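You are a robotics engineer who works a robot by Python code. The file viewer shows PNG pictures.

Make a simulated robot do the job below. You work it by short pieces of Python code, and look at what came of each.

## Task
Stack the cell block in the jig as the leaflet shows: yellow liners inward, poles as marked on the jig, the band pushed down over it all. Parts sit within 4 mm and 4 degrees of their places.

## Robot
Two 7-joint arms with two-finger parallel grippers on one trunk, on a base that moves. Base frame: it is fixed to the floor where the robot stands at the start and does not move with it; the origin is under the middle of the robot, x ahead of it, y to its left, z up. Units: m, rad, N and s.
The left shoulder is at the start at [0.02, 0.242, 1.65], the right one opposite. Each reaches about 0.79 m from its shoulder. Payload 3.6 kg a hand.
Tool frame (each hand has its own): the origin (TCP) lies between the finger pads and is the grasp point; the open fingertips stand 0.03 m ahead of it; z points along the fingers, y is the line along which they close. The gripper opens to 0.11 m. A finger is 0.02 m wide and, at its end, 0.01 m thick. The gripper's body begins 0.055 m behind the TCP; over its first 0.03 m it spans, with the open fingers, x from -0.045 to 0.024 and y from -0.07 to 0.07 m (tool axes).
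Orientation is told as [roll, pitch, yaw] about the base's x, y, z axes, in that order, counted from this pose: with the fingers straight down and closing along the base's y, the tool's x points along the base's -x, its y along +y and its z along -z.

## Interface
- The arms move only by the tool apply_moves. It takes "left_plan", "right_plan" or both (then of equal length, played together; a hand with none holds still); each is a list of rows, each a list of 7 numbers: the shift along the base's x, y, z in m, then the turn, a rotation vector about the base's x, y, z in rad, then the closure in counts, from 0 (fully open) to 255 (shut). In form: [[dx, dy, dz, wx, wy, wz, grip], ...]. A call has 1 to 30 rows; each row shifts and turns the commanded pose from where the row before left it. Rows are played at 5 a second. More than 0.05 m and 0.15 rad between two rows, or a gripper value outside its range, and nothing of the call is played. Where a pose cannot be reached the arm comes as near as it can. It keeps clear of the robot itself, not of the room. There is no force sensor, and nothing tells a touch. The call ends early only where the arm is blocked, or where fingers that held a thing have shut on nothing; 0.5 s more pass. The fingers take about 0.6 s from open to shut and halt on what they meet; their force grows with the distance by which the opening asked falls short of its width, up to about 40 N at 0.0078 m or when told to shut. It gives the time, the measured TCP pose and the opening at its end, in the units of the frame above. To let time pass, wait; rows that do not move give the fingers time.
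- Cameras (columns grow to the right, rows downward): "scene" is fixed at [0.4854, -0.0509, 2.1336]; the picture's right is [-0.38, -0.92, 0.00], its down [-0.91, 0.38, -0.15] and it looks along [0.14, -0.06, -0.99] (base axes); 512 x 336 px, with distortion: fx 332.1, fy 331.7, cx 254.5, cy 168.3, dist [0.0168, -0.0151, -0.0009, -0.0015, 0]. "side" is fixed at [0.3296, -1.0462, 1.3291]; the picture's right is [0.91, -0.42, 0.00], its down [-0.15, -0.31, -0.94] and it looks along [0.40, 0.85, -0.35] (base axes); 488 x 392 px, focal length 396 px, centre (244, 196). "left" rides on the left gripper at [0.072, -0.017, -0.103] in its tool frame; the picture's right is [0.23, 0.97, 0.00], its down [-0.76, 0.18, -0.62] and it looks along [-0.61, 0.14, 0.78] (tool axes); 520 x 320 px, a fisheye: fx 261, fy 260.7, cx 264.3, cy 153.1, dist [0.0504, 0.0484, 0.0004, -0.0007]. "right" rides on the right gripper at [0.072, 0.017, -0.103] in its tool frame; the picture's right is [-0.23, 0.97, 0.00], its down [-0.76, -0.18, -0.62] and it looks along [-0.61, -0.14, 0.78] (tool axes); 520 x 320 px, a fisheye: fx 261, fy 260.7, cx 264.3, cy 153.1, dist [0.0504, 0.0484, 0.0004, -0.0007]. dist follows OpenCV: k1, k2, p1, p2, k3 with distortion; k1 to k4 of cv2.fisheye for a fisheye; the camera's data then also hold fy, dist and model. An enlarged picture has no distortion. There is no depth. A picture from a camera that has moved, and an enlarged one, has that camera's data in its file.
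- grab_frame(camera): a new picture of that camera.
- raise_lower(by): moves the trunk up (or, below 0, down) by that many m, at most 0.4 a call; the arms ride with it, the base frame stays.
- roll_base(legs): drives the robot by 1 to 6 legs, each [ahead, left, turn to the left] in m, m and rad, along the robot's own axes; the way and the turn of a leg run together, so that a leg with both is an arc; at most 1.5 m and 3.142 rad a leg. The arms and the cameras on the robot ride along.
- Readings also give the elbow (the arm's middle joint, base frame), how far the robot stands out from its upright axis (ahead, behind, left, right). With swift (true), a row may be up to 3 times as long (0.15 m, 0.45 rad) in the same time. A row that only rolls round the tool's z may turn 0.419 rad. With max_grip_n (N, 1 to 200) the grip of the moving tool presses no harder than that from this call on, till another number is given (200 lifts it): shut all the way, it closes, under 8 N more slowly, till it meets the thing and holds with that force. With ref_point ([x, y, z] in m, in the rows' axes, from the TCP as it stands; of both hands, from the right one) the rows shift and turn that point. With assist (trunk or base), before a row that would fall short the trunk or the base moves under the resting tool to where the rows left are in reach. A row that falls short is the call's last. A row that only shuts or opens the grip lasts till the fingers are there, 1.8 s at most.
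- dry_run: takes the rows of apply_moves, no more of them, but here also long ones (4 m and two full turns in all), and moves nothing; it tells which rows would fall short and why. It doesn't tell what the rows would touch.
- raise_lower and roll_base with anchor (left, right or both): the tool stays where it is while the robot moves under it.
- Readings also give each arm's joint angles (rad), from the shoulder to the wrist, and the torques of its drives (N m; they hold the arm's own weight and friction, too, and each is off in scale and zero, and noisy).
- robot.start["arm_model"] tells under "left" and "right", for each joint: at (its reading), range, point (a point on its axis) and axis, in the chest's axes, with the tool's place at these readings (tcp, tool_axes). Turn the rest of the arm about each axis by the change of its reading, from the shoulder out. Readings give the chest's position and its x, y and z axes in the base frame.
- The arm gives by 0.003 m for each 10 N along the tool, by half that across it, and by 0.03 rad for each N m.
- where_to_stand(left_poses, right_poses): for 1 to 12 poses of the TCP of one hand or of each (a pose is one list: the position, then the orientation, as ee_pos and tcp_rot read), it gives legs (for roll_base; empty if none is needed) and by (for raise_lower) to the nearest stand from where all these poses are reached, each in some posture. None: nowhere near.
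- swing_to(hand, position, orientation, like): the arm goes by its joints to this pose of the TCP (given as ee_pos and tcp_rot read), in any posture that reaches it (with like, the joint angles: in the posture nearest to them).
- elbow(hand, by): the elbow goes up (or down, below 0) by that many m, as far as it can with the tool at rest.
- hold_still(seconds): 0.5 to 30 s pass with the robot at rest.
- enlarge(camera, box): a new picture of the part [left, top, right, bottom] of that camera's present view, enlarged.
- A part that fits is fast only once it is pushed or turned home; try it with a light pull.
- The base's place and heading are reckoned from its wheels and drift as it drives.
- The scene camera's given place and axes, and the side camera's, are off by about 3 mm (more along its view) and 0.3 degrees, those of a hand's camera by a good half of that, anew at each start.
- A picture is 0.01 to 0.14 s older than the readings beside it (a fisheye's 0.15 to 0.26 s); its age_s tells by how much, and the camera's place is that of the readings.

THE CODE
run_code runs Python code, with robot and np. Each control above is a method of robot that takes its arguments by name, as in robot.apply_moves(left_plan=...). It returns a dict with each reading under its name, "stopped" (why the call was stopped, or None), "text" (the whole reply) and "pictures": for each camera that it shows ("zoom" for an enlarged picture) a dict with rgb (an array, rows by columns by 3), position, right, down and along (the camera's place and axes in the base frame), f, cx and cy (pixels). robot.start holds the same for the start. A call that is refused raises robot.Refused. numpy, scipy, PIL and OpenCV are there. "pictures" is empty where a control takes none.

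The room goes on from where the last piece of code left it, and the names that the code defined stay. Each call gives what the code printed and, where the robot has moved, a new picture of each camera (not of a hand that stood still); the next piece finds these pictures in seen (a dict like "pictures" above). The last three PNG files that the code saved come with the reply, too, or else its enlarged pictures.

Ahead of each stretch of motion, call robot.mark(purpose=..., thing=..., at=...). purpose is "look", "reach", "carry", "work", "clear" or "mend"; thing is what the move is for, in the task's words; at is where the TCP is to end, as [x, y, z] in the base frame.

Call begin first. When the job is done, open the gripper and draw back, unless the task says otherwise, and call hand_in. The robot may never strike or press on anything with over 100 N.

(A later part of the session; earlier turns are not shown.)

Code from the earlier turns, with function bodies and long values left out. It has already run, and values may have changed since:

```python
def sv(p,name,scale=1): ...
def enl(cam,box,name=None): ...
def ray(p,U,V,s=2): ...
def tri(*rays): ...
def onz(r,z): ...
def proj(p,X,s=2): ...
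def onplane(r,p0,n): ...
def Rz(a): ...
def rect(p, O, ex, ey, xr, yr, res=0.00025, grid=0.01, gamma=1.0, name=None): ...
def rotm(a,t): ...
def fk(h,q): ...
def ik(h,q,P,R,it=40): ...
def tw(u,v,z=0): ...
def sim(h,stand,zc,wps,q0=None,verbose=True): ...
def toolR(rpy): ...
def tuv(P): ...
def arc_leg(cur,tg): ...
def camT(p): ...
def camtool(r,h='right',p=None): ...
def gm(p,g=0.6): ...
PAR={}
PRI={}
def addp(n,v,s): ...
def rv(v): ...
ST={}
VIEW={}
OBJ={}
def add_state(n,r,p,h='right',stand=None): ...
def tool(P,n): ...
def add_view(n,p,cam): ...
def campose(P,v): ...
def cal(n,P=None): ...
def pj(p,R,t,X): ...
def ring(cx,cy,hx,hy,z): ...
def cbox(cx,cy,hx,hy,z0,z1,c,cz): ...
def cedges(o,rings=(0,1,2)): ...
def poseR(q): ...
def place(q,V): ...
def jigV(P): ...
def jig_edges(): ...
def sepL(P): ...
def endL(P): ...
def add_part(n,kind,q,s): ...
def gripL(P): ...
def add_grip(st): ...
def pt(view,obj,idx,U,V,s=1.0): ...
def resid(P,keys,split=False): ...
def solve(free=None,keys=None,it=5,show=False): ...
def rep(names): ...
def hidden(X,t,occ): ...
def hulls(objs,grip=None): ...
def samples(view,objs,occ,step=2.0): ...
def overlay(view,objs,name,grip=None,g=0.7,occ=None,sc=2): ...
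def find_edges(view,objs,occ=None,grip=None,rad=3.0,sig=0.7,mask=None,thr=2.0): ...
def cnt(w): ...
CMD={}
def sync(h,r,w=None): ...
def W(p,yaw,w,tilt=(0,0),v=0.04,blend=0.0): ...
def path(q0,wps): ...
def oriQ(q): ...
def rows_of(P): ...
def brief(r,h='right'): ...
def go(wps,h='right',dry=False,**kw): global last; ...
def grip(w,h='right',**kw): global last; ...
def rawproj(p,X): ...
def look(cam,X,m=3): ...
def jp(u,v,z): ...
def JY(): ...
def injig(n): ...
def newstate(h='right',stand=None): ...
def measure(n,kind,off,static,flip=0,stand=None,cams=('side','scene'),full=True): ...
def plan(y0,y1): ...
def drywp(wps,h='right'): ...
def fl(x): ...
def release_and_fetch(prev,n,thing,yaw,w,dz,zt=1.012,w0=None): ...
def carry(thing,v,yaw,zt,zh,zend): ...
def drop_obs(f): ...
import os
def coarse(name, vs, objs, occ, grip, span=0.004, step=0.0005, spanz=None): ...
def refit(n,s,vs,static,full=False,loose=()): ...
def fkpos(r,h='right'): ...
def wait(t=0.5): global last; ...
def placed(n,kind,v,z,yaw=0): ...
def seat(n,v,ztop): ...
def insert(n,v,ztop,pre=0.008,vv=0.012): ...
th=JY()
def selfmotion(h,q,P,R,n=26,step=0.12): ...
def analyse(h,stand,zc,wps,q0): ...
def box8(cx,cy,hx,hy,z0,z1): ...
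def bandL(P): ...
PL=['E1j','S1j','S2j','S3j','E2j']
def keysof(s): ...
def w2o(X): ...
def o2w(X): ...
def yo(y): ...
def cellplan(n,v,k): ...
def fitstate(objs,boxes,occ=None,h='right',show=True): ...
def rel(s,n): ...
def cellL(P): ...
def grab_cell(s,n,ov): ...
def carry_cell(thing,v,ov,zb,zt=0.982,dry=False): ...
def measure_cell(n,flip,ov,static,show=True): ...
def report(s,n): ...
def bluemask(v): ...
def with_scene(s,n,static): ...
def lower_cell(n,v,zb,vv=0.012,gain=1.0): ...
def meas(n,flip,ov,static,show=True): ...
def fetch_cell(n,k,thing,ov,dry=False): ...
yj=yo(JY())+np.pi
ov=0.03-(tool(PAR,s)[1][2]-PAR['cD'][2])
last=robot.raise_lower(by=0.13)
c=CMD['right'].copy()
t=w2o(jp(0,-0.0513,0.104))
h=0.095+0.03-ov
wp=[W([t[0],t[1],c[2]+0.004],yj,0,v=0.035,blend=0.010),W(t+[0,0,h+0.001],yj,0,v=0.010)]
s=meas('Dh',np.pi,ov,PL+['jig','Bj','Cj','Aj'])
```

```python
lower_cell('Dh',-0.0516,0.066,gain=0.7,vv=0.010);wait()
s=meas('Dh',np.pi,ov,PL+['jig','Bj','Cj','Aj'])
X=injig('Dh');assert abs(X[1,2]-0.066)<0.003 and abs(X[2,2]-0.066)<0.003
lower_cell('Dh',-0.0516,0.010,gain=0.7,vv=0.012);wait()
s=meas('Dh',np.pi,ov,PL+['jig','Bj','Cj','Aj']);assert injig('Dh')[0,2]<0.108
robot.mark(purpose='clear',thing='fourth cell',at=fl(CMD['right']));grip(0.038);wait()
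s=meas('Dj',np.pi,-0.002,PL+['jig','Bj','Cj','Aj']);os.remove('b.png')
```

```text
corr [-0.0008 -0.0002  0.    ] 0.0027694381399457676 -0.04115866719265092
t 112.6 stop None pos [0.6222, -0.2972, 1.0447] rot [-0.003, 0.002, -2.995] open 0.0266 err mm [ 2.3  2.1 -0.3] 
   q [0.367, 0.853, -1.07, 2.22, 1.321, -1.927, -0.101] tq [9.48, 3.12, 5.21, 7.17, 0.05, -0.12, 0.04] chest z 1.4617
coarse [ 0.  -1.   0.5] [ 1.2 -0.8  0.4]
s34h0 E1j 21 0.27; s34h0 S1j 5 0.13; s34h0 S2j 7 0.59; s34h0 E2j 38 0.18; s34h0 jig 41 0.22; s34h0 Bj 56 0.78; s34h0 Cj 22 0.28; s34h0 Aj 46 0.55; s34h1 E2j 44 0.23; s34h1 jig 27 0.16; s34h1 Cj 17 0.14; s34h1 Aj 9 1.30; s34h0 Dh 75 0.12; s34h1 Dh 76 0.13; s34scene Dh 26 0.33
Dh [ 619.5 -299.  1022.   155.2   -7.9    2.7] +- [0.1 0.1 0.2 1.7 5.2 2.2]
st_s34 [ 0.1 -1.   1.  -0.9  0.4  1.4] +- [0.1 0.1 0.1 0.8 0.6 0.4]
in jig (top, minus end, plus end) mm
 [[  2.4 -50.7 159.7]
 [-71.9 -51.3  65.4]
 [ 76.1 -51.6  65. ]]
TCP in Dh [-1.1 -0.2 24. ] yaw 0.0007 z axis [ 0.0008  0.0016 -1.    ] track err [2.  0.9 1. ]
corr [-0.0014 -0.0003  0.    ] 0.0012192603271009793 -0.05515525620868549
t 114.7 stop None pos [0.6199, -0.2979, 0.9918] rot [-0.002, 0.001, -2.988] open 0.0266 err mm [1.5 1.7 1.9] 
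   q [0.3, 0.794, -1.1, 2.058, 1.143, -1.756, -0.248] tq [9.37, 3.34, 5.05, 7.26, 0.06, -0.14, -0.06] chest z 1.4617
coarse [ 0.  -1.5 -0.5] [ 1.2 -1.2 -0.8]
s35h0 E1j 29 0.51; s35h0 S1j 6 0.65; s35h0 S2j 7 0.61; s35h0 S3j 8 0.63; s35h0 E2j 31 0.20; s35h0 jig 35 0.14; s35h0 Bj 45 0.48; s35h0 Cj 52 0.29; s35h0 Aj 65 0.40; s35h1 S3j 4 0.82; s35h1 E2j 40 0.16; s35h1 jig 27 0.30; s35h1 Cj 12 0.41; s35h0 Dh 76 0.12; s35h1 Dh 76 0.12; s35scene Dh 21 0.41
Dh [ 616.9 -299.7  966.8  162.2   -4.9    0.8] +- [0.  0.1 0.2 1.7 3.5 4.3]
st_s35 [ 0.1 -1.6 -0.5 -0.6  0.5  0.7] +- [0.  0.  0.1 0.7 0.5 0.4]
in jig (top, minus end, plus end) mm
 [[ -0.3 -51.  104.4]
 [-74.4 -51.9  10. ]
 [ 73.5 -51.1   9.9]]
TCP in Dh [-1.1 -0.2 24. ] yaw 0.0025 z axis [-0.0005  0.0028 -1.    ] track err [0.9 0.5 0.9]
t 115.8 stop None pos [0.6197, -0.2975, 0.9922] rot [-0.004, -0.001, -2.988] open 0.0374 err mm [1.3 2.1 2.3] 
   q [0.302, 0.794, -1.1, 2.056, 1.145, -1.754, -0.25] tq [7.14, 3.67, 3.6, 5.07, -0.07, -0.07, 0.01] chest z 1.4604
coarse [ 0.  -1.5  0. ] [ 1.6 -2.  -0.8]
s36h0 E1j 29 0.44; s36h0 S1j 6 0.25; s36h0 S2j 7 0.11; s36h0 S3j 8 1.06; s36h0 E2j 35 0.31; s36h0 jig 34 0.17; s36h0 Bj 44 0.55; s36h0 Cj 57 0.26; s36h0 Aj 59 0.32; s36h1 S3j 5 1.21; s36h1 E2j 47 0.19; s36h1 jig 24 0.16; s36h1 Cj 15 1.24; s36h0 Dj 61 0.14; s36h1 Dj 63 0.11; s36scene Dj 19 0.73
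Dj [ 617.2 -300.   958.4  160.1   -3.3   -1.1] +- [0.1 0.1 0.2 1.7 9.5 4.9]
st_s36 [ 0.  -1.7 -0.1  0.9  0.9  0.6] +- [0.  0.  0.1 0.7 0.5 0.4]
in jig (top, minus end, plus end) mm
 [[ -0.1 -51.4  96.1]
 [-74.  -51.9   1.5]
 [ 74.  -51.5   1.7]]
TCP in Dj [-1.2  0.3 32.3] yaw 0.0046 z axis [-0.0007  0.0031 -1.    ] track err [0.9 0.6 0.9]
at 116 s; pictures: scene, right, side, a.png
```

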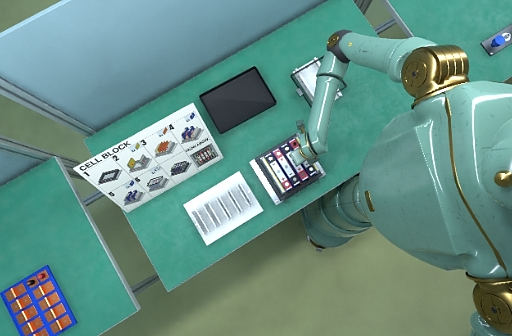

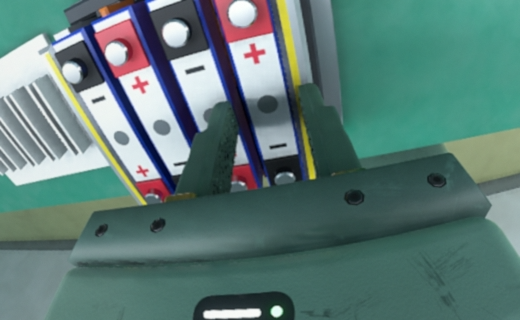

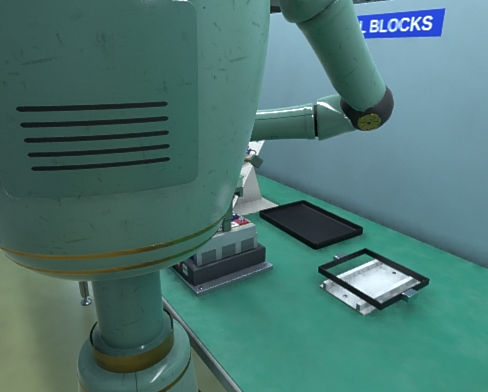

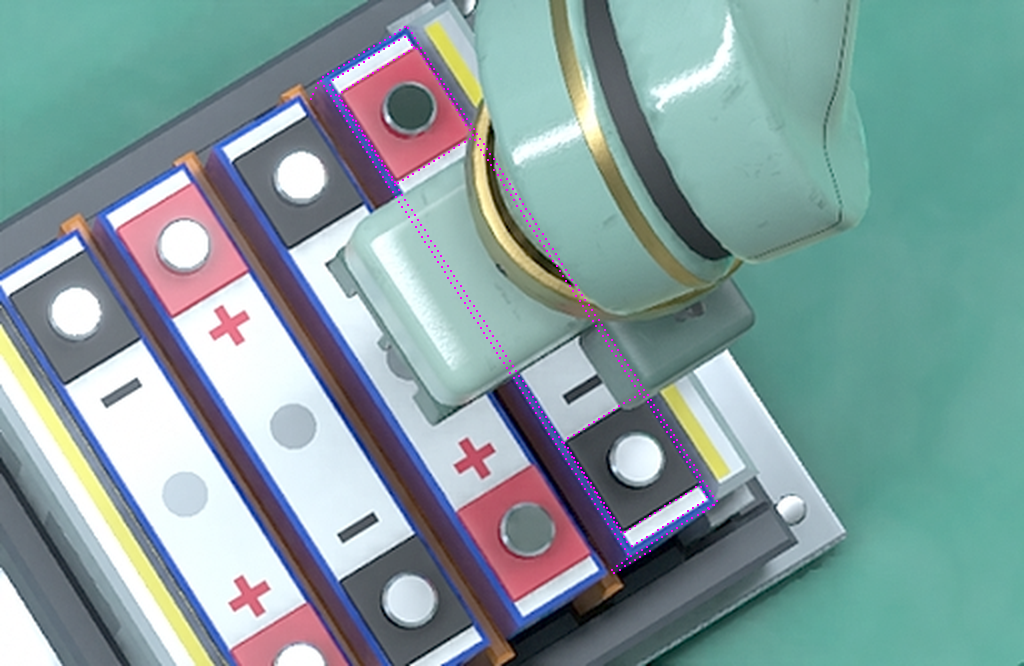

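```python
bu=tuv(PAR['band'][:3]);print(bu)
def P6(u,v,z,yaw): return [*map(float,w2o(tw(u,v,z))),0,0,float(yo(th)+np.radians(yaw))]
Lp=[(bu[0],bu[1]+.0955,.897,-90),(bu[0],bu[1]+.0955,1.01,-90),(.156,.0955,1.01,-90),(.156,.0955,.955,-90)]
Rp=[(bu[0],bu[1]-.0955,.897,90),(bu[0],bu[1]-.0955,1.01,90),(.156,-.0955,1.01,90),(.156,-.0955,.955,90)]
r=robot.where_to_stand(left_poses=[P6(*p) for p in Lp],right_poses=[P6(*p) for p in Rp]);print(r['text'])
for st,zc in[((-0.11,-0.2,0),1.34),((-0.11,-0.16,0),1.31),((-0.11,-0.22,8),1.31)]:
    analyse('left',st,zc,[('',*p) for p in Lp],[0.8,0.5,-0.9,1.5,1.7,-1.73,0]);analyse('right',st,zc,[('',*p) for p in Rp],[0.8,0.5,-0.9,1.5,1.7,-1.73,0])
overlay('s20b',['band'],'a.png',grip='s20')
sv(gm(look('side',OBJ['band']['V'](PAR)[[0,4,16,20]]),0.5),'b.png',2)
```

```text
[ 0.3859 -0.29    0.8856]
legs: [[-0.075, 0.0, 0.0], [0.0, 0.0, -1.047]]
by: -0.3
left (-0.11, -0.2, 0) 1.34 S [-0.0905  0.0415  1.3403]
      d 0.589 m 0.29 [ 1.09 -0.11 -1.59  0.63  1.65 -1.43 -0.36] el [ 0.18 -0.02  1.2 ] j7 by elbow z [(1.25, -0.51), (1.21, -0.37), (1.17, -0.39)]
      d 0.550 m 0.46 [ 1.28  0.05 -1.57  1.04  1.85 -1.7  -0.05] el [0.21 0.03 1.25] j7 by elbow z [(1.15, -0.19), (1.19, -0.01), (1.28, -0.11), (1.36, -0.4)]
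      d 0.289 m 1.20 [ 0.87  1.28 -1.37  2.34  1.59 -1.65  0.01] el [0.   0.33 1.27] j7 by elbow z [(1.09, 0.22), (1.21, 0.03), (1.28, 0.01), (1.35, 0.02)]
      d 0.319 m 1.27 [ 0.59  1.19 -1.22  2.22  1.42 -1.59 -0.06] el [-0.    0.32  1.23] j7 by elbow z [(1.04, -0.19), (1.17, -0.1), (1.26, -0.04)]
right (-0.11, -0.2, 0) 1.34 S [-0.0905 -0.4419  1.3402]
      d 0.542 m 0.82 [ 1.08  0.42 -1.57  1.1   1.65 -1.42 -0.43] el [ 0.17 -0.54  1.2 ] j7 by elbow z [(1.1, -1.04), (1.1, -0.56), (1.19, -0.43), (1.29, -0.6)]
      d 0.500 m 0.95 [ 1.27  0.55 -1.55  1.38  1.85 -1.66 -0.22] el [ 0.18 -0.58  1.26] j7 by elbow z [(1.11, -0.63), (1.13, -0.13), (1.26, -0.22)]
      d 0.448 m 0.31 [ 1.07 -0.09 -1.58  1.66  1.75 -2.02  0.84] el [ 0.18 -0.38  1.19] j7 by elbow z [(1.37, 0.61), (1.27, 0.76), (1.18, 0.86), (1.11, 0.95)]
      d 0.468 m 0.31 [ 0.92 -0.09 -1.59  1.56  1.56 -1.95  0.71] el [ 0.15 -0.38  1.15] j7 by elbow z [(1.06, 0.45), (1.1, 0.69), (1.2, 0.71), (1.31, 0.62)]
left (-0.11, -0.16, 0) 1.31 S [-0.0905  0.0815  1.3103]
      d 0.594 m 0.17 [ 1.14 -0.23 -1.6   0.53  1.71 -1.49 -0.33] el [ 0.18 -0.02  1.19] j7 by elbow z [(1.22, -0.43), (1.19, -0.34), (1.17, -0.33)]
      d 0.562 m 0.34 [ 1.35 -0.06 -1.58  0.94  1.92 -1.74 -0.02] el [0.21 0.03 1.24] j7 by elbow z [(1.34, -0.38), (1.28, -0.11), (1.2, 0.03), (1.15, -0.03)]
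      d 0.270 m 1.08 [ 1.03  1.17 -1.44  2.41  1.72 -1.79  0.23] el [0.04 0.36 1.24] j7 by elbow z [(1.09, 0.51), (1.18, 0.28), (1.26, 0.21), (1.35, 0.19)]
      d 0.297 m 1.15 [ 0.8   1.12 -1.37  2.31  1.52 -1.71  0.15] el [0.03 0.35 1.2 ] j7 by elbow z [(1.04, 0.23), (1.15, 0.14), (1.23, 0.16)]
right (-0.11, -0.16, 0) 1.31 S [-0.0905 -0.4019  1.3102]
      d 0.526 m 0.95 [ 1.11  0.55 -1.53  1.21  1.69 -1.48 -0.44] el [ 0.16 -0.54  1.19] j7 by elbow z [(1.08, -1.11), (1.07, -0.55), (1.18, -0.43), (1.29, -0.65)]
      d 0.489 m 0.99 [ 1.2   0.64 -1.35  1.44  1.87 -1.85 -0.21] el [ 0.16 -0.57  1.22] j7 by elbow z [(1.35, -0.5), (1.27, -0.28), (1.18, -0.15), (1.1, -0.03)]
      d 0.408 m 0.43 [ 1.15  0.03 -1.57  1.85  1.85 -2.06  0.92] el [ 0.2  -0.38  1.18] j7 by elbow z [(1.35, 0.68), (1.25, 0.83), (1.15, 0.97)]
      d 0.427 m 0.44 [ 1.    0.04 -1.59  1.76  1.67 -2.02  0.81] el [ 0.17 -0.38  1.14] j7 by elbow z [(1.34, 0.62), (1.24, 0.75), (1.12, 0.82), (1.05, 0.87)]
left (-0.11, -0.22, 8) 1.31 S [-0.1243  0.0219  1.3103]
      d 0.598 m 0.12 [ 1.14 -0.28 -1.6   0.46  1.72 -1.48 -0.49] el [ 0.15 -0.05  1.19] j7 by elbow z [(1.2, -0.54), (1.19, -0.51), (1.18, -0.49), (1.17, -0.5)]
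      d 0.565 m 0.31 [ 1.34 -0.09 -1.57  0.91  1.92 -1.74 -0.16] el [0.18 0.01 1.24] j7 by elbow z [(1.34, -0.52), (1.28, -0.25), (1.2, -0.12)]
      d 0.310 m 1.10 [ 1.11  1.17 -1.47  2.26  1.76 -1.73 -0.07] el [-0.03  0.31  1.25] j7 by elbow z [(1.09, 0.25), (1.18, -0.01), (1.26, -0.09), (1.35, -0.15)]
      d 0.334 m 1.17 [ 0.9   1.12 -1.4   2.17  1.58 -1.65 -0.14] el [-0.03  0.3   1.21] j7 by elbow z [(1.05, -0.03), (1.15, -0.13), (1.23, -0.14), (1.31, -0.13)]
right (-0.11, -0.22, 8) 1.31 S [-0.057  -0.4568  1.3102]
      d 0.501 m 1.04 [ 1.03  0.64 -1.45  1.37  1.63 -1.54 -0.21] el [ 0.2  -0.58  1.18] j7 by elbow z [(1.06, -0.91), (1.06, -0.32), (1.18, -0.21), (1.3, -0.4)]
      d 0.462 m 0.99 [ 1.18  0.73 -1.36  1.59  1.87 -1.85 -0.01] el [ 0.2  -0.61  1.22] j7 by elbow z [(1.36, -0.27), (1.27, -0.08), (1.17, 0.06), (1.1, 0.24)]
      d 0.434 m 0.37 [ 1.16 -0.03 -1.56  1.73  1.85 -2.03  1.  ] el [ 0.22 -0.38  1.19] j7 by elbow z [(1.35, 0.74), (1.25, 0.91), (1.16, 1.04), (1.09, 1.24)]
      d 0.451 m 0.37 [ 1.   -0.03 -1.57  1.65  1.67 -2.    0.89] el [ 0.2  -0.38  1.14] j7 by elbow z [(1.33, 0.69), (1.22, 0.84), (1.12, 0.9), (1.05, 0.9)]
at 116 s; pictures: scene, side, a.png, b.png
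```

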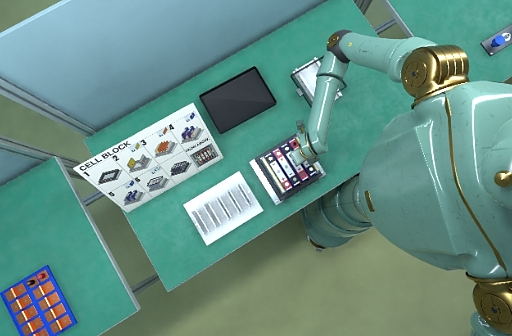

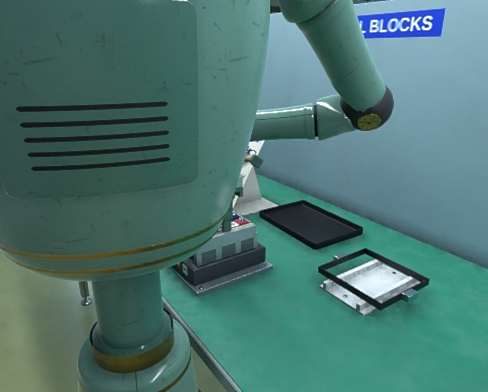

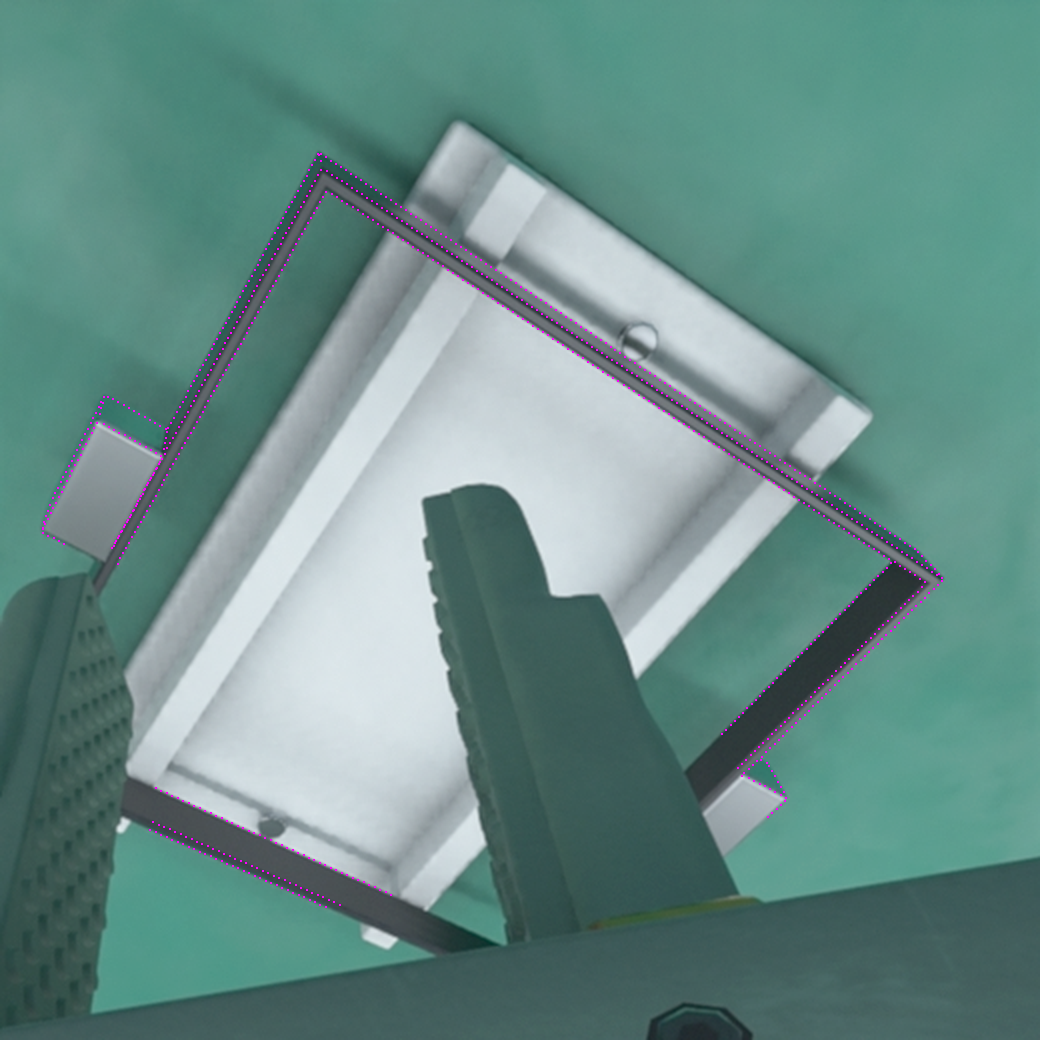

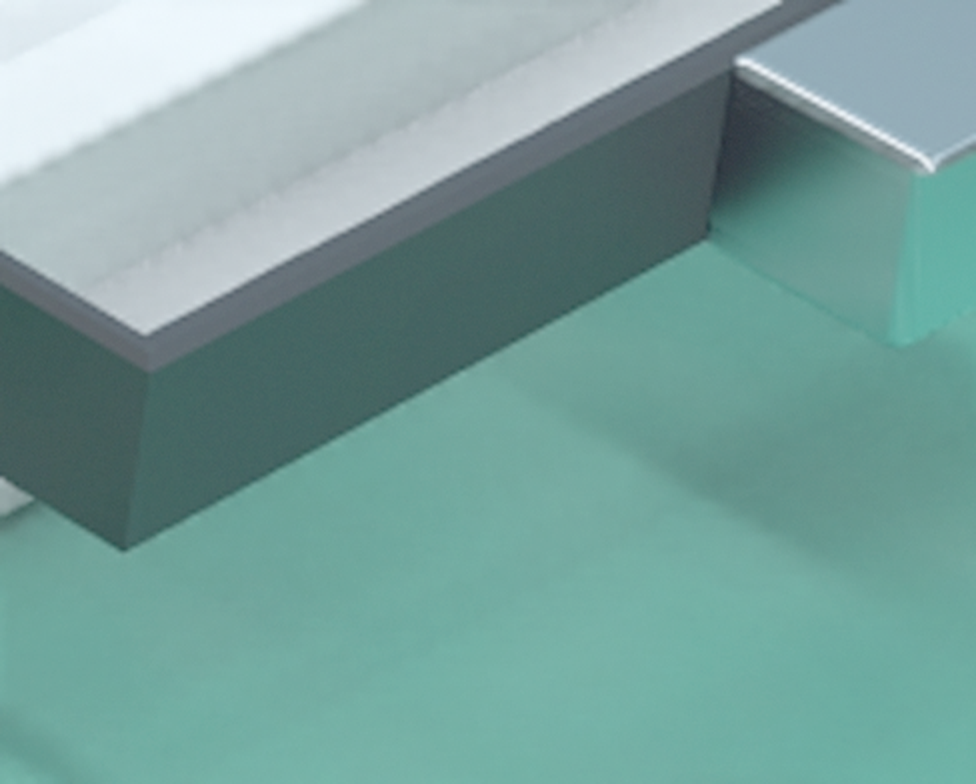

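```python
c=CMD['right'].copy()
robot.mark(purpose='clear',thing='fourth cell',at=fl([c[0],c[1],1.025]))
go([W([c[0],c[1],1.025],c[3],0.05)])
robot.mark(purpose='reach',thing='band',at=fl(w2o(tw(bu[0],bu[1]-0.0955,0.897))))
turn=float(yo(th)+np.radians(1)-last['robot x, y, heading'][2])
last=robot.roll_base(legs=[[0,0,turn]]);print(last['text']);print(tuv(o2w(last['chest position'])),tuv(o2w(last['right_ee_pos'])),tuv(o2w(last['left_ee_pos'])))
```

```text
t 117.4 stop None pos [0.6191, -0.2992, 1.0251] rot [-0.006, -0.001, -2.988] open 0.0499 err mm [0.7 0.4 0.1] 
   q [0.344, 0.829, -1.089, 2.164, 1.25, -1.864, -0.155] tq [7.71, 3.31, 3.87, 4.74, 0.0, -0.1, -0.02] chest z 1.4604
time: 120.8
left_ee_pos: [0.6632, 0.0674, 1.0237]
left_tcp_rot: [0.001, 0.001, 0.201]
left_opening: 0.11
left_joint angles: [0.363, 0.96, -0.496, 1.269, 1.52, -1.614, 0.499]
left_joint torques: [9.82, 10.64, 6.42, 3.33, 0.15, 0.06, -0.19]
left_elbow: [0.3961, -0.0116, 1.2922]
right_ee_pos: [0.6641, -0.6582, 1.0248]
right_tcp_rot: [-0.003, 0.001, 2.089]
right_opening: 0.0499
right_joint angles: [0.344, 0.829, -1.089, 2.162, 1.25, -1.864, -0.157]
right_joint torques: [7.71, 2.93, 3.84, 4.9, -0.02, -0.14, 0.02]
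right_elbow: [0.5814, -0.9342, 1.2462]
trunk travel left (down, up): [-0.573, 0.19]
robot x, y, heading: [0.3804, -0.511, 0.2]
stands out: [0.448, 0.299, 0.58, 0.527]
chest position: [0.3859, -0.5107, 1.4606]
chest axes: [[0.98, 0.1989, -0.0109], [-0.1989, 0.98, -0.0001], [0.0107, 0.0022, 0.9999]]
[-0.1071 -0.2265  1.4606] [ 0.1467 -0.4129  1.0248] [0.2514 0.3051 1.0237]
at 121 s; pictures: scene, right, left, side
```

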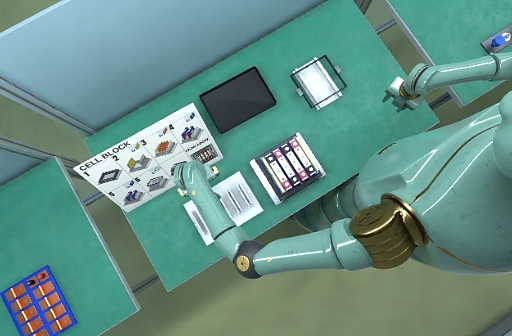

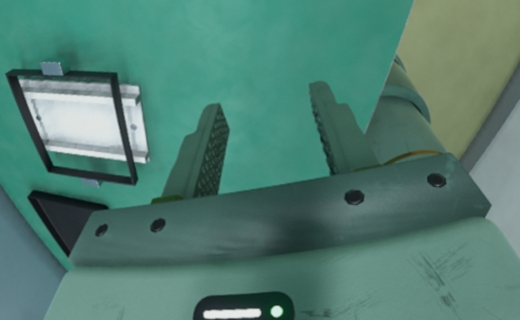

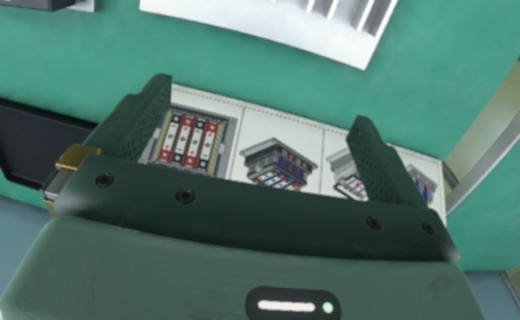

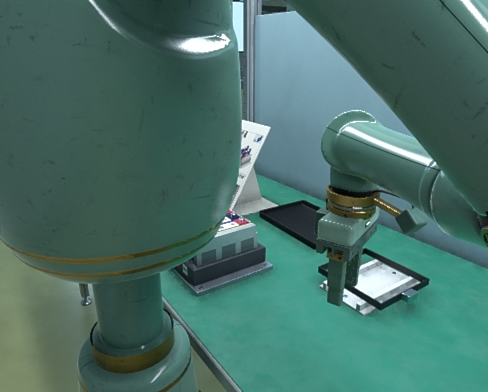

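```python
wait()
BLK=PL+['Bj','Aj','Cj','Dj']
drop_obs(lambda k:k[1] in BLK+['Bh','Ch','Ah','Dh'])
X=np.concatenate([OBJ[n]['V'](PAR) for n in PL])
add_view('p2scene',look('scene',X),'scene')
for n in BLK:
    PRI[n][0][:]=PAR[n];PRI[n][0][4:]=0;PRI[n][1][:]=[0.001,0.001,0.0002,0.005,0.004,0.001]
for rad in[2,2]:
    find_edges('p2scene',BLK,occ=BLK+['jig'],rad=rad);solve(free=BLK,keys=keysof('p2scene'))
for n in BLK: print(n,np.round(injig(n)*1000,1).tolist())
addp('stand3',PAR['stand2'],[0.02,0.02,0.04]);STAND='stand3'
sR=newstate('right',STAND);sL=newstate('left',STAND)
add_view(sR+'a',enl('right',[0,55,155,195]),sR)
add_view(sL+'a',enl('left',[85,65,205,212]),sL);add_view(sL+'b',enl('left',[335,108,445,242]),sL);add_view(sL+'c',enl('left',[0,0,110,40]),sL)
overlay(sR+'a',['band'],'a.png');sv(gm(VIEW[sL+'a']['p']),'b.png',2);sv(gm(VIEW[sL+'b']['p']),'c.png',2)
```

```text
E1j [[-0.7, 72.3, 96.9], [-74.7, 72.4, 0.7], [73.3, 72.3, 0.7]]
S1j [[0.7, 34.3, 74.9], [-78.2, 34.2, 0.9], [79.7, 34.3, 0.9]]
S2j [[-0.6, -0.2, 74.9], [-79.6, -0.1, 0.9], [78.4, -0.3, 0.9]]
S3j [[-0.4, -34.2, 74.9], [-79.4, -34.2, 0.9], [78.6, -34.2, 0.9]]
E2j [[0.8, -72.0, 97.0], [74.8, -72.0, 0.8], [-73.2, -72.0, 0.8]]
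Bj [[-0.5, 51.1, 96.3], [73.5, 51.1, 1.7], [-74.4, 51.2, 1.7]]
Aj [[-0.1, 17.9, 96.5], [-74.1, 17.8, 1.9], [73.8, 18.1, 1.9]]
Cj [[-0.7, -17.6, 96.0], [73.3, -17.4, 1.5], [-74.6, -17.8, 1.5]]
Dj [[-0.1, -51.4, 96.1], [-74.1, -51.6, 1.6], [73.9, -51.1, 1.6]]
at 121 s; pictures: scene, side, a.png, b.png, c.png
```

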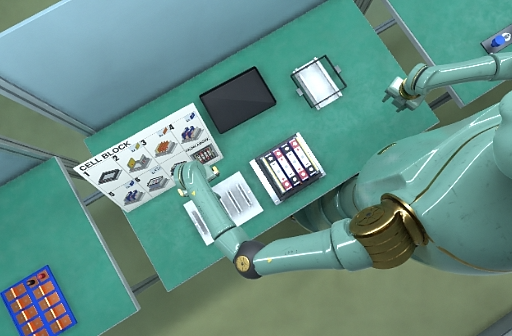

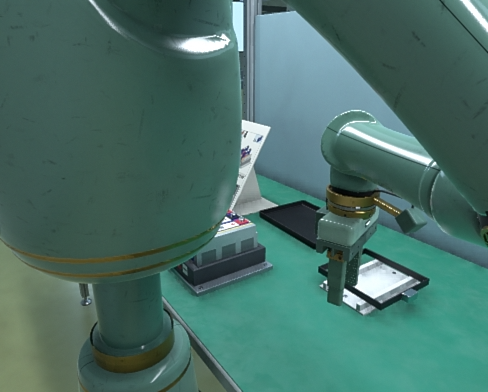

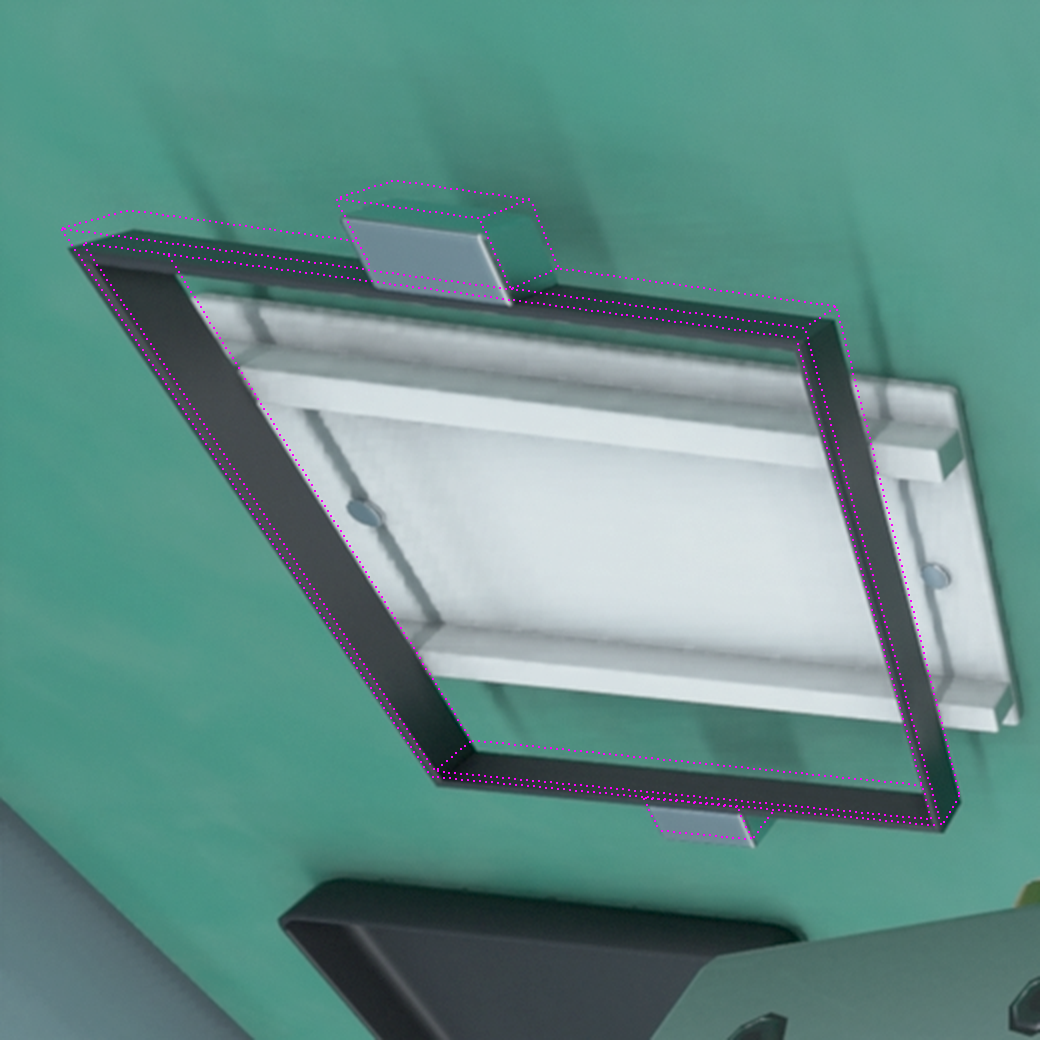

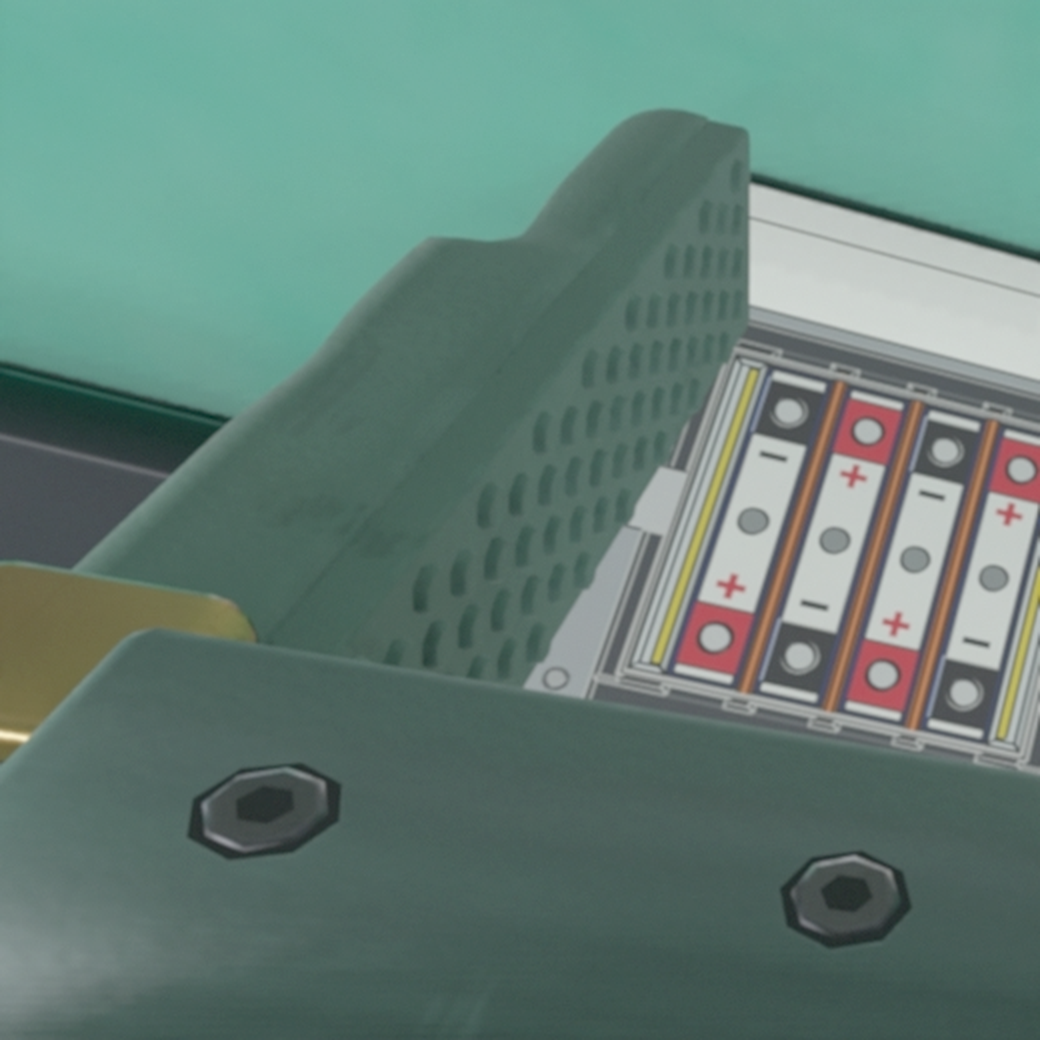

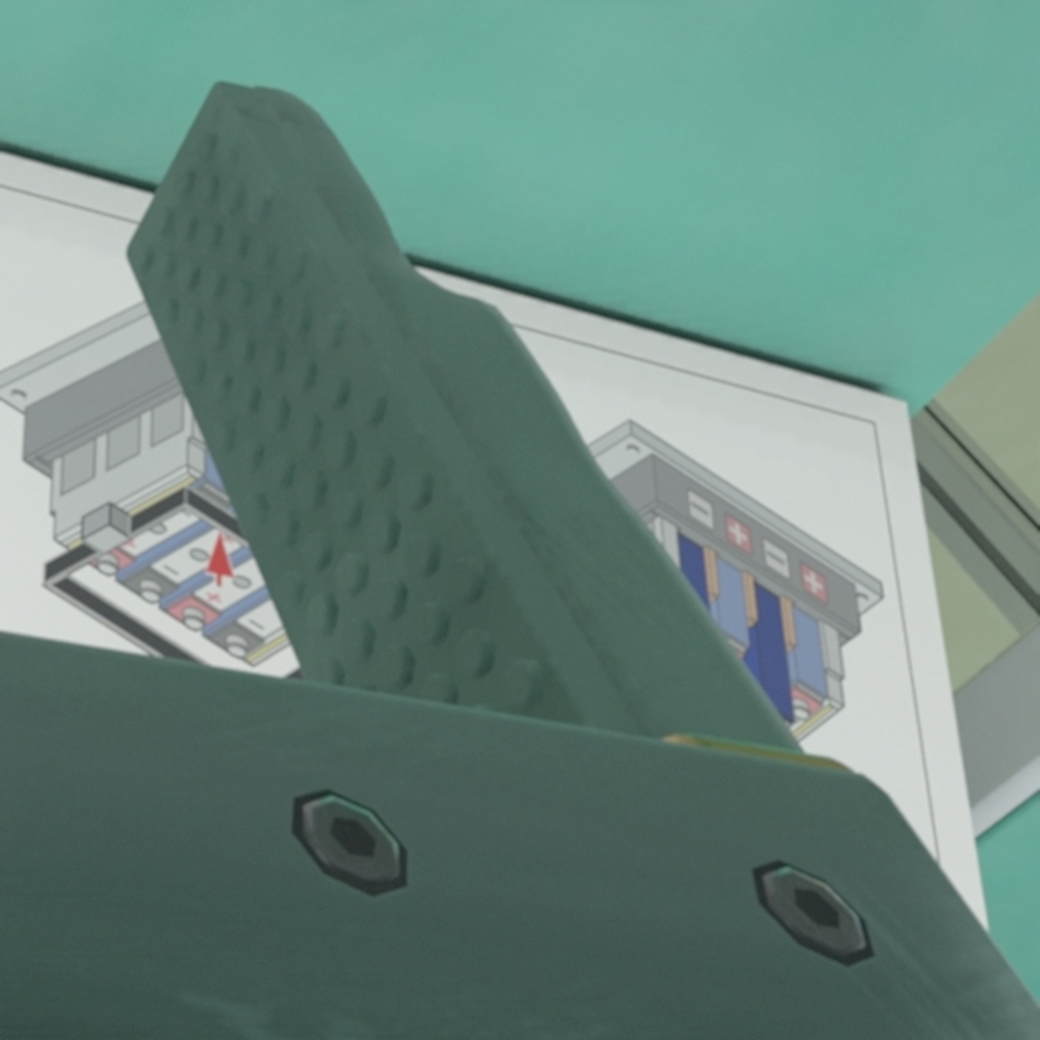

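```python
add_grip(sL)
for v,L in[(sL+'a',[(3,264,804),(2,846,893),(6,748,128),(7,749,325)]),(sL+'b',[(1,353,836),(0,816,908),(4,218,80),(5,126,251)])]:
    for i,U,V in L: pt(v,'g_'+sL,i,U,V,1.0 if i<4 else 2.0)
for i,U,V in[(5,68,248),(6,438,785),(7,943,833),(0,834,320),(1,135,230),(3,961,803)]: pt(sR+'a','band',i,U,V,1.5)
fr=['stand3','m_left','st_'+sR,'st_'+sL,'st_l0']
solve(free=fr,keys=keysof(sR)+keysof(sL)+keysof('Lr'))
find_edges(sR+'a',['band'],rad=3);print(coarse('st_'+sL,[sL+'c'],['jig'],['jig']+BLK,sL,0.003))
for rad in[4,3,2]:
    find_edges(sL+'c',['jig']+BLK,rad=rad,grip=sL);solve(free=fr,keys=keysof(sR)+keysof(sL)+keysof('Lr'))
rep(fr);overlay(sL+'c',['jig']+BLK,'a.png',grip=sL)
CMD['right']=np.r_[ST[sR]['P'],last['right_tcp_rot'][2],0,0,0.05];CMD['left']=np.r_[ST[sL]['P'],last['left_tcp_rot'][2],0,0,0.11]
def resamp(P,n): return np.array([np.interp(np.linspace(0,len(P)-1,n),np.arange(len(P)),P[:,i]) for i in range(7)]).T
def go2(wl,wr,dry=False,**kw):
    global last
    Pl,Pr_=path(CMD['left'],wl),path(CMD['right'],wr);n=max(len(Pl),len(Pr_));Pl,Pr_=resamp(Pl,n),resamp(Pr_,n)
    if dry: print(n-1,robot.dry_run(left_plan=rows_of(Pl),right_plan=rows_of(Pr_))['text']);return
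    last=robot.apply_moves(left_plan=rows_of(Pl),right_plan=rows_of(Pr_),**kw);CMD['left']=Pl[-1];CMD['right']=Pr_[-1]
    brief(last,'left');brief(last,'right')
    if last['stopped']: print(last['text']);raise RuntimeError('stopped')
def tab(sg,z): return w2o(place(PAR['band'],np.array([0,sg*0.0955,0]))*[1,1,0]+[0,0,z])
yb=yo(PAR['band'][3])
wl=[W(tab(1,1.024),yb-np.pi/2,0.05,v=0.045)];wr=[W(tab(-1,1.024),yb+np.pi/2,0.05)]
go2(wl,wr,dry=True)
```

```text
[ 0.  -0.5 -0.5]
stand3 [-2.4 -3.1  3.6] +- [0.5 0.6 1. ]
m_left [-0.6 -0.1 -1.6  0.8 -2.3 -0.8] +- [0.1 0.1 0.1 0.8 0.9 0.8]
st_s37 [-0.   0.2 -0.1  0.1 -0.3 -0.1] +- [0.6 0.6 0.3 0.7 0.8 0.9]
st_s38 [ 0.  -0.2 -0.4 -0.2  0.5  0.1] +- [0.6 0.6 0.4 0.9 0.9 0.9]
st_l0 [ 0.8 -0.9 -0.1 -0.5 -0.5  0.6] +- [0.4 0.3 0.4 0.8 0.8 0.8]
13 every row is in reach
at 121 s; pictures: scene, side, a.png
```

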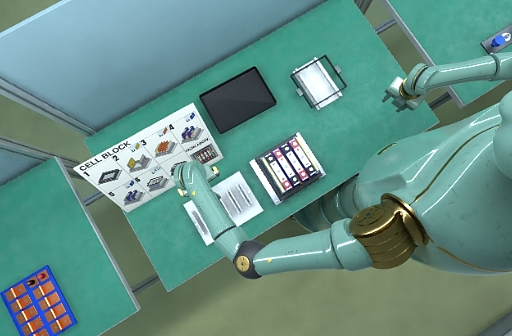

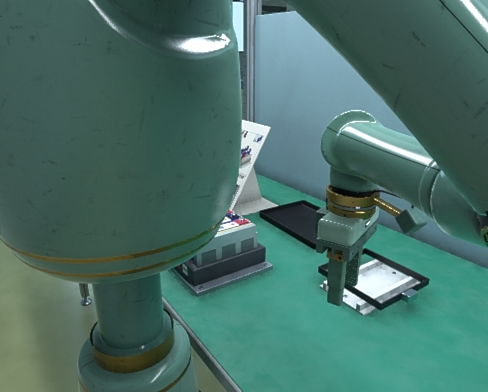

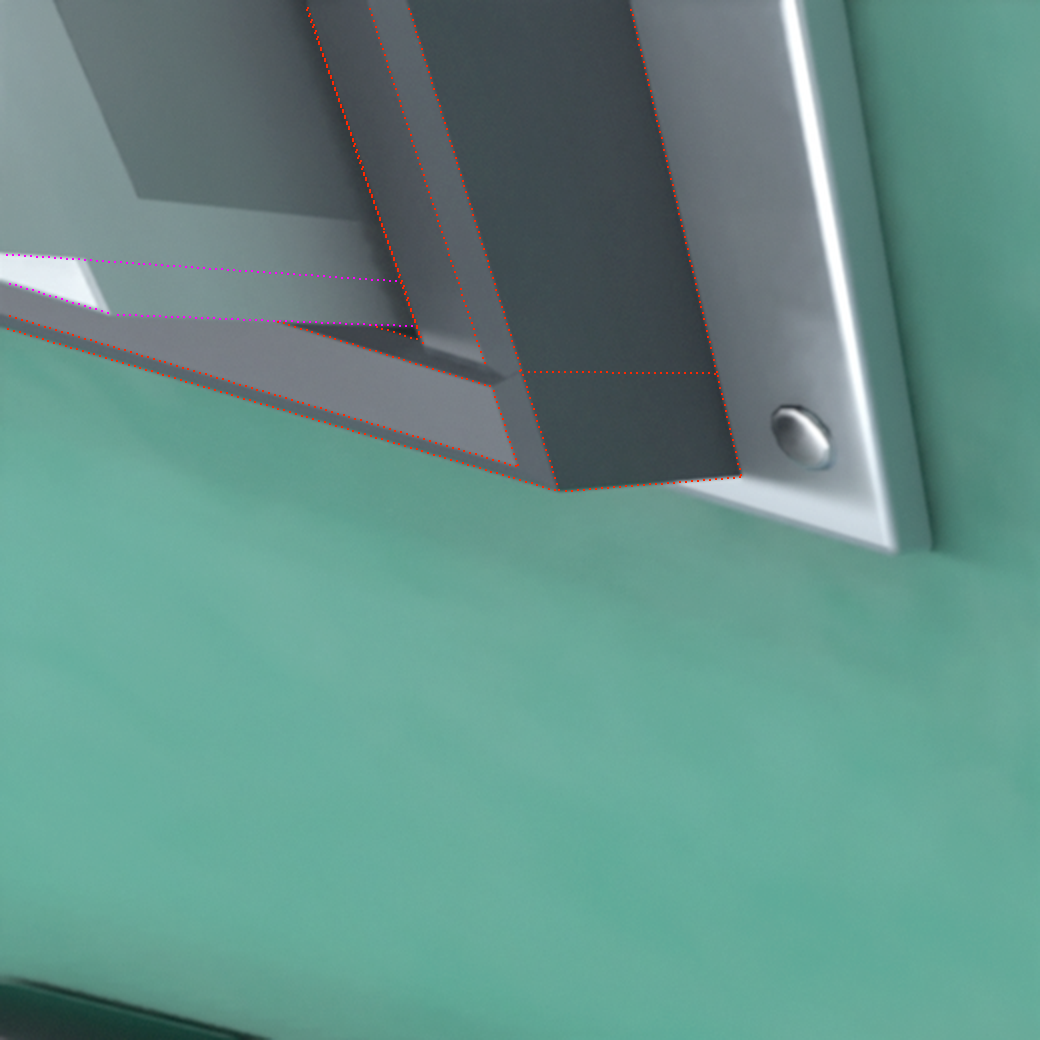

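```python
robot.mark(purpose='reach',thing='band',at=fl(tab(-1,0.897)))
go2(wl,wr)
last=robot.raise_lower(by=-0.10)
for h in CMD: CMD[h][2]-=0.10
wait();brief(last,'left');brief(last,'right');print(tuv(o2w(last['left_elbow'])),tuv(o2w(last['right_elbow'])))
sL=fitstate(['band'],[[60,0,460,200]],h='left',show=False);rel(sL,'band');overlay(sL+'h0',['band'],'a.png',grip=sL)
sR=fitstate(['band'],[[60,0,460,200]],h='right',show=False);rel(sR,'band');overlay(sR+'h0',['band'],'b.png',grip=sR)
def both(sg,h):
    c=CMD[h];j=w2o(jp(0,sg*0.0955,0))
    return [W(tab(sg,0.897),c[3],0.05),W(tab(sg,1.012),c[3],0.05),W([j[0],j[1],1.012],c[3],0.05),W([j[0],j[1],0.95],c[3],0.05)]
go2(both(1,'left'),both(-1,'right'),dry=True)
```

```text
t 124.6 stop None pos [0.8704, -0.4049, 1.0217] rot [0.001, -0.003, -1.42] open 0.0489 err mm [ 1.9 -1.6 -2.3] 
   q [0.923, -0.138, -1.03, 0.674, 1.206, -1.67, -0.412] tq [16.41, -4.05, 3.51, 5.13, 0.13, -0.05, -0.11] chest z 1.4606
t 124.6 stop None pos [0.8964, -0.592, 1.0232] rot [0.001, 0.0, 1.724] open 0.0499 err mm [-1.3  0.1 -0.8] 
   q [0.784, 0.372, -0.97, 1.196, 1.375, -1.805, -0.335] tq [15.13, 0.58, 4.5, 4.69, -0.11, 0.0, -0.01] chest z 1.4606
t 126.9 stop None pos [0.8696, -0.4029, 0.9237] rot [0.0, -0.003, -1.42] open 0.0489 err mm [ 1.1  0.4 -0.3] 
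   q [0.81, -0.19, -0.689, 0.782, 0.923, -1.824, -0.435] tq [16.27, -5.64, 2.11, 5.74, 0.1, -0.06, -0.15] chest z 1.3605
t 126.9 stop None pos [0.8982, -0.5908, 0.9214] rot [-0.001, 0.0, 1.724] open 0.0499 err mm [ 0.5  1.3 -2.6] 
   q [0.775, 0.375, -0.939, 1.236, 1.36, -1.831, -0.316] tq [15.13, -0.3, 4.47, 4.59, -0.09, -0.04, -0.01] chest z 1.3605
[ 0.1376 -0.0494  1.1583] [ 0.1514 -0.5502  1.1506]
[ 0.5  0.  -1. ] s39h0 band 34 0.42
st_s39 [ 0.1 -0.  -0.2  0.1  0.   0.1] +- [0.2 0.2 0.3 1.  1.  0.9]
TCP in band [ 1.3 95.3 38.1] yaw 1.5683 z axis [ 0.0018 -0.0038 -1.    ] track err [ 1.3 -0.  -0.3]
[ 0.  -0.5  0.5] s40h0 band 37 0.44
st_s40 [ 0.3 -0.1  0.3 -0.1 -0.2  0.2] +- [0.2 0.2 0.3 1.  1.  0.9]
TCP in band [  0.8 -94.9  37.2] yaw 1.5704 z axis [ 0.0004  0.0006 -1.    ] track err [ 0.7  0.8 -1.2]
16 every row is in reach
at 127 s; pictures: scene, right, left, side, a.png, b.png
```

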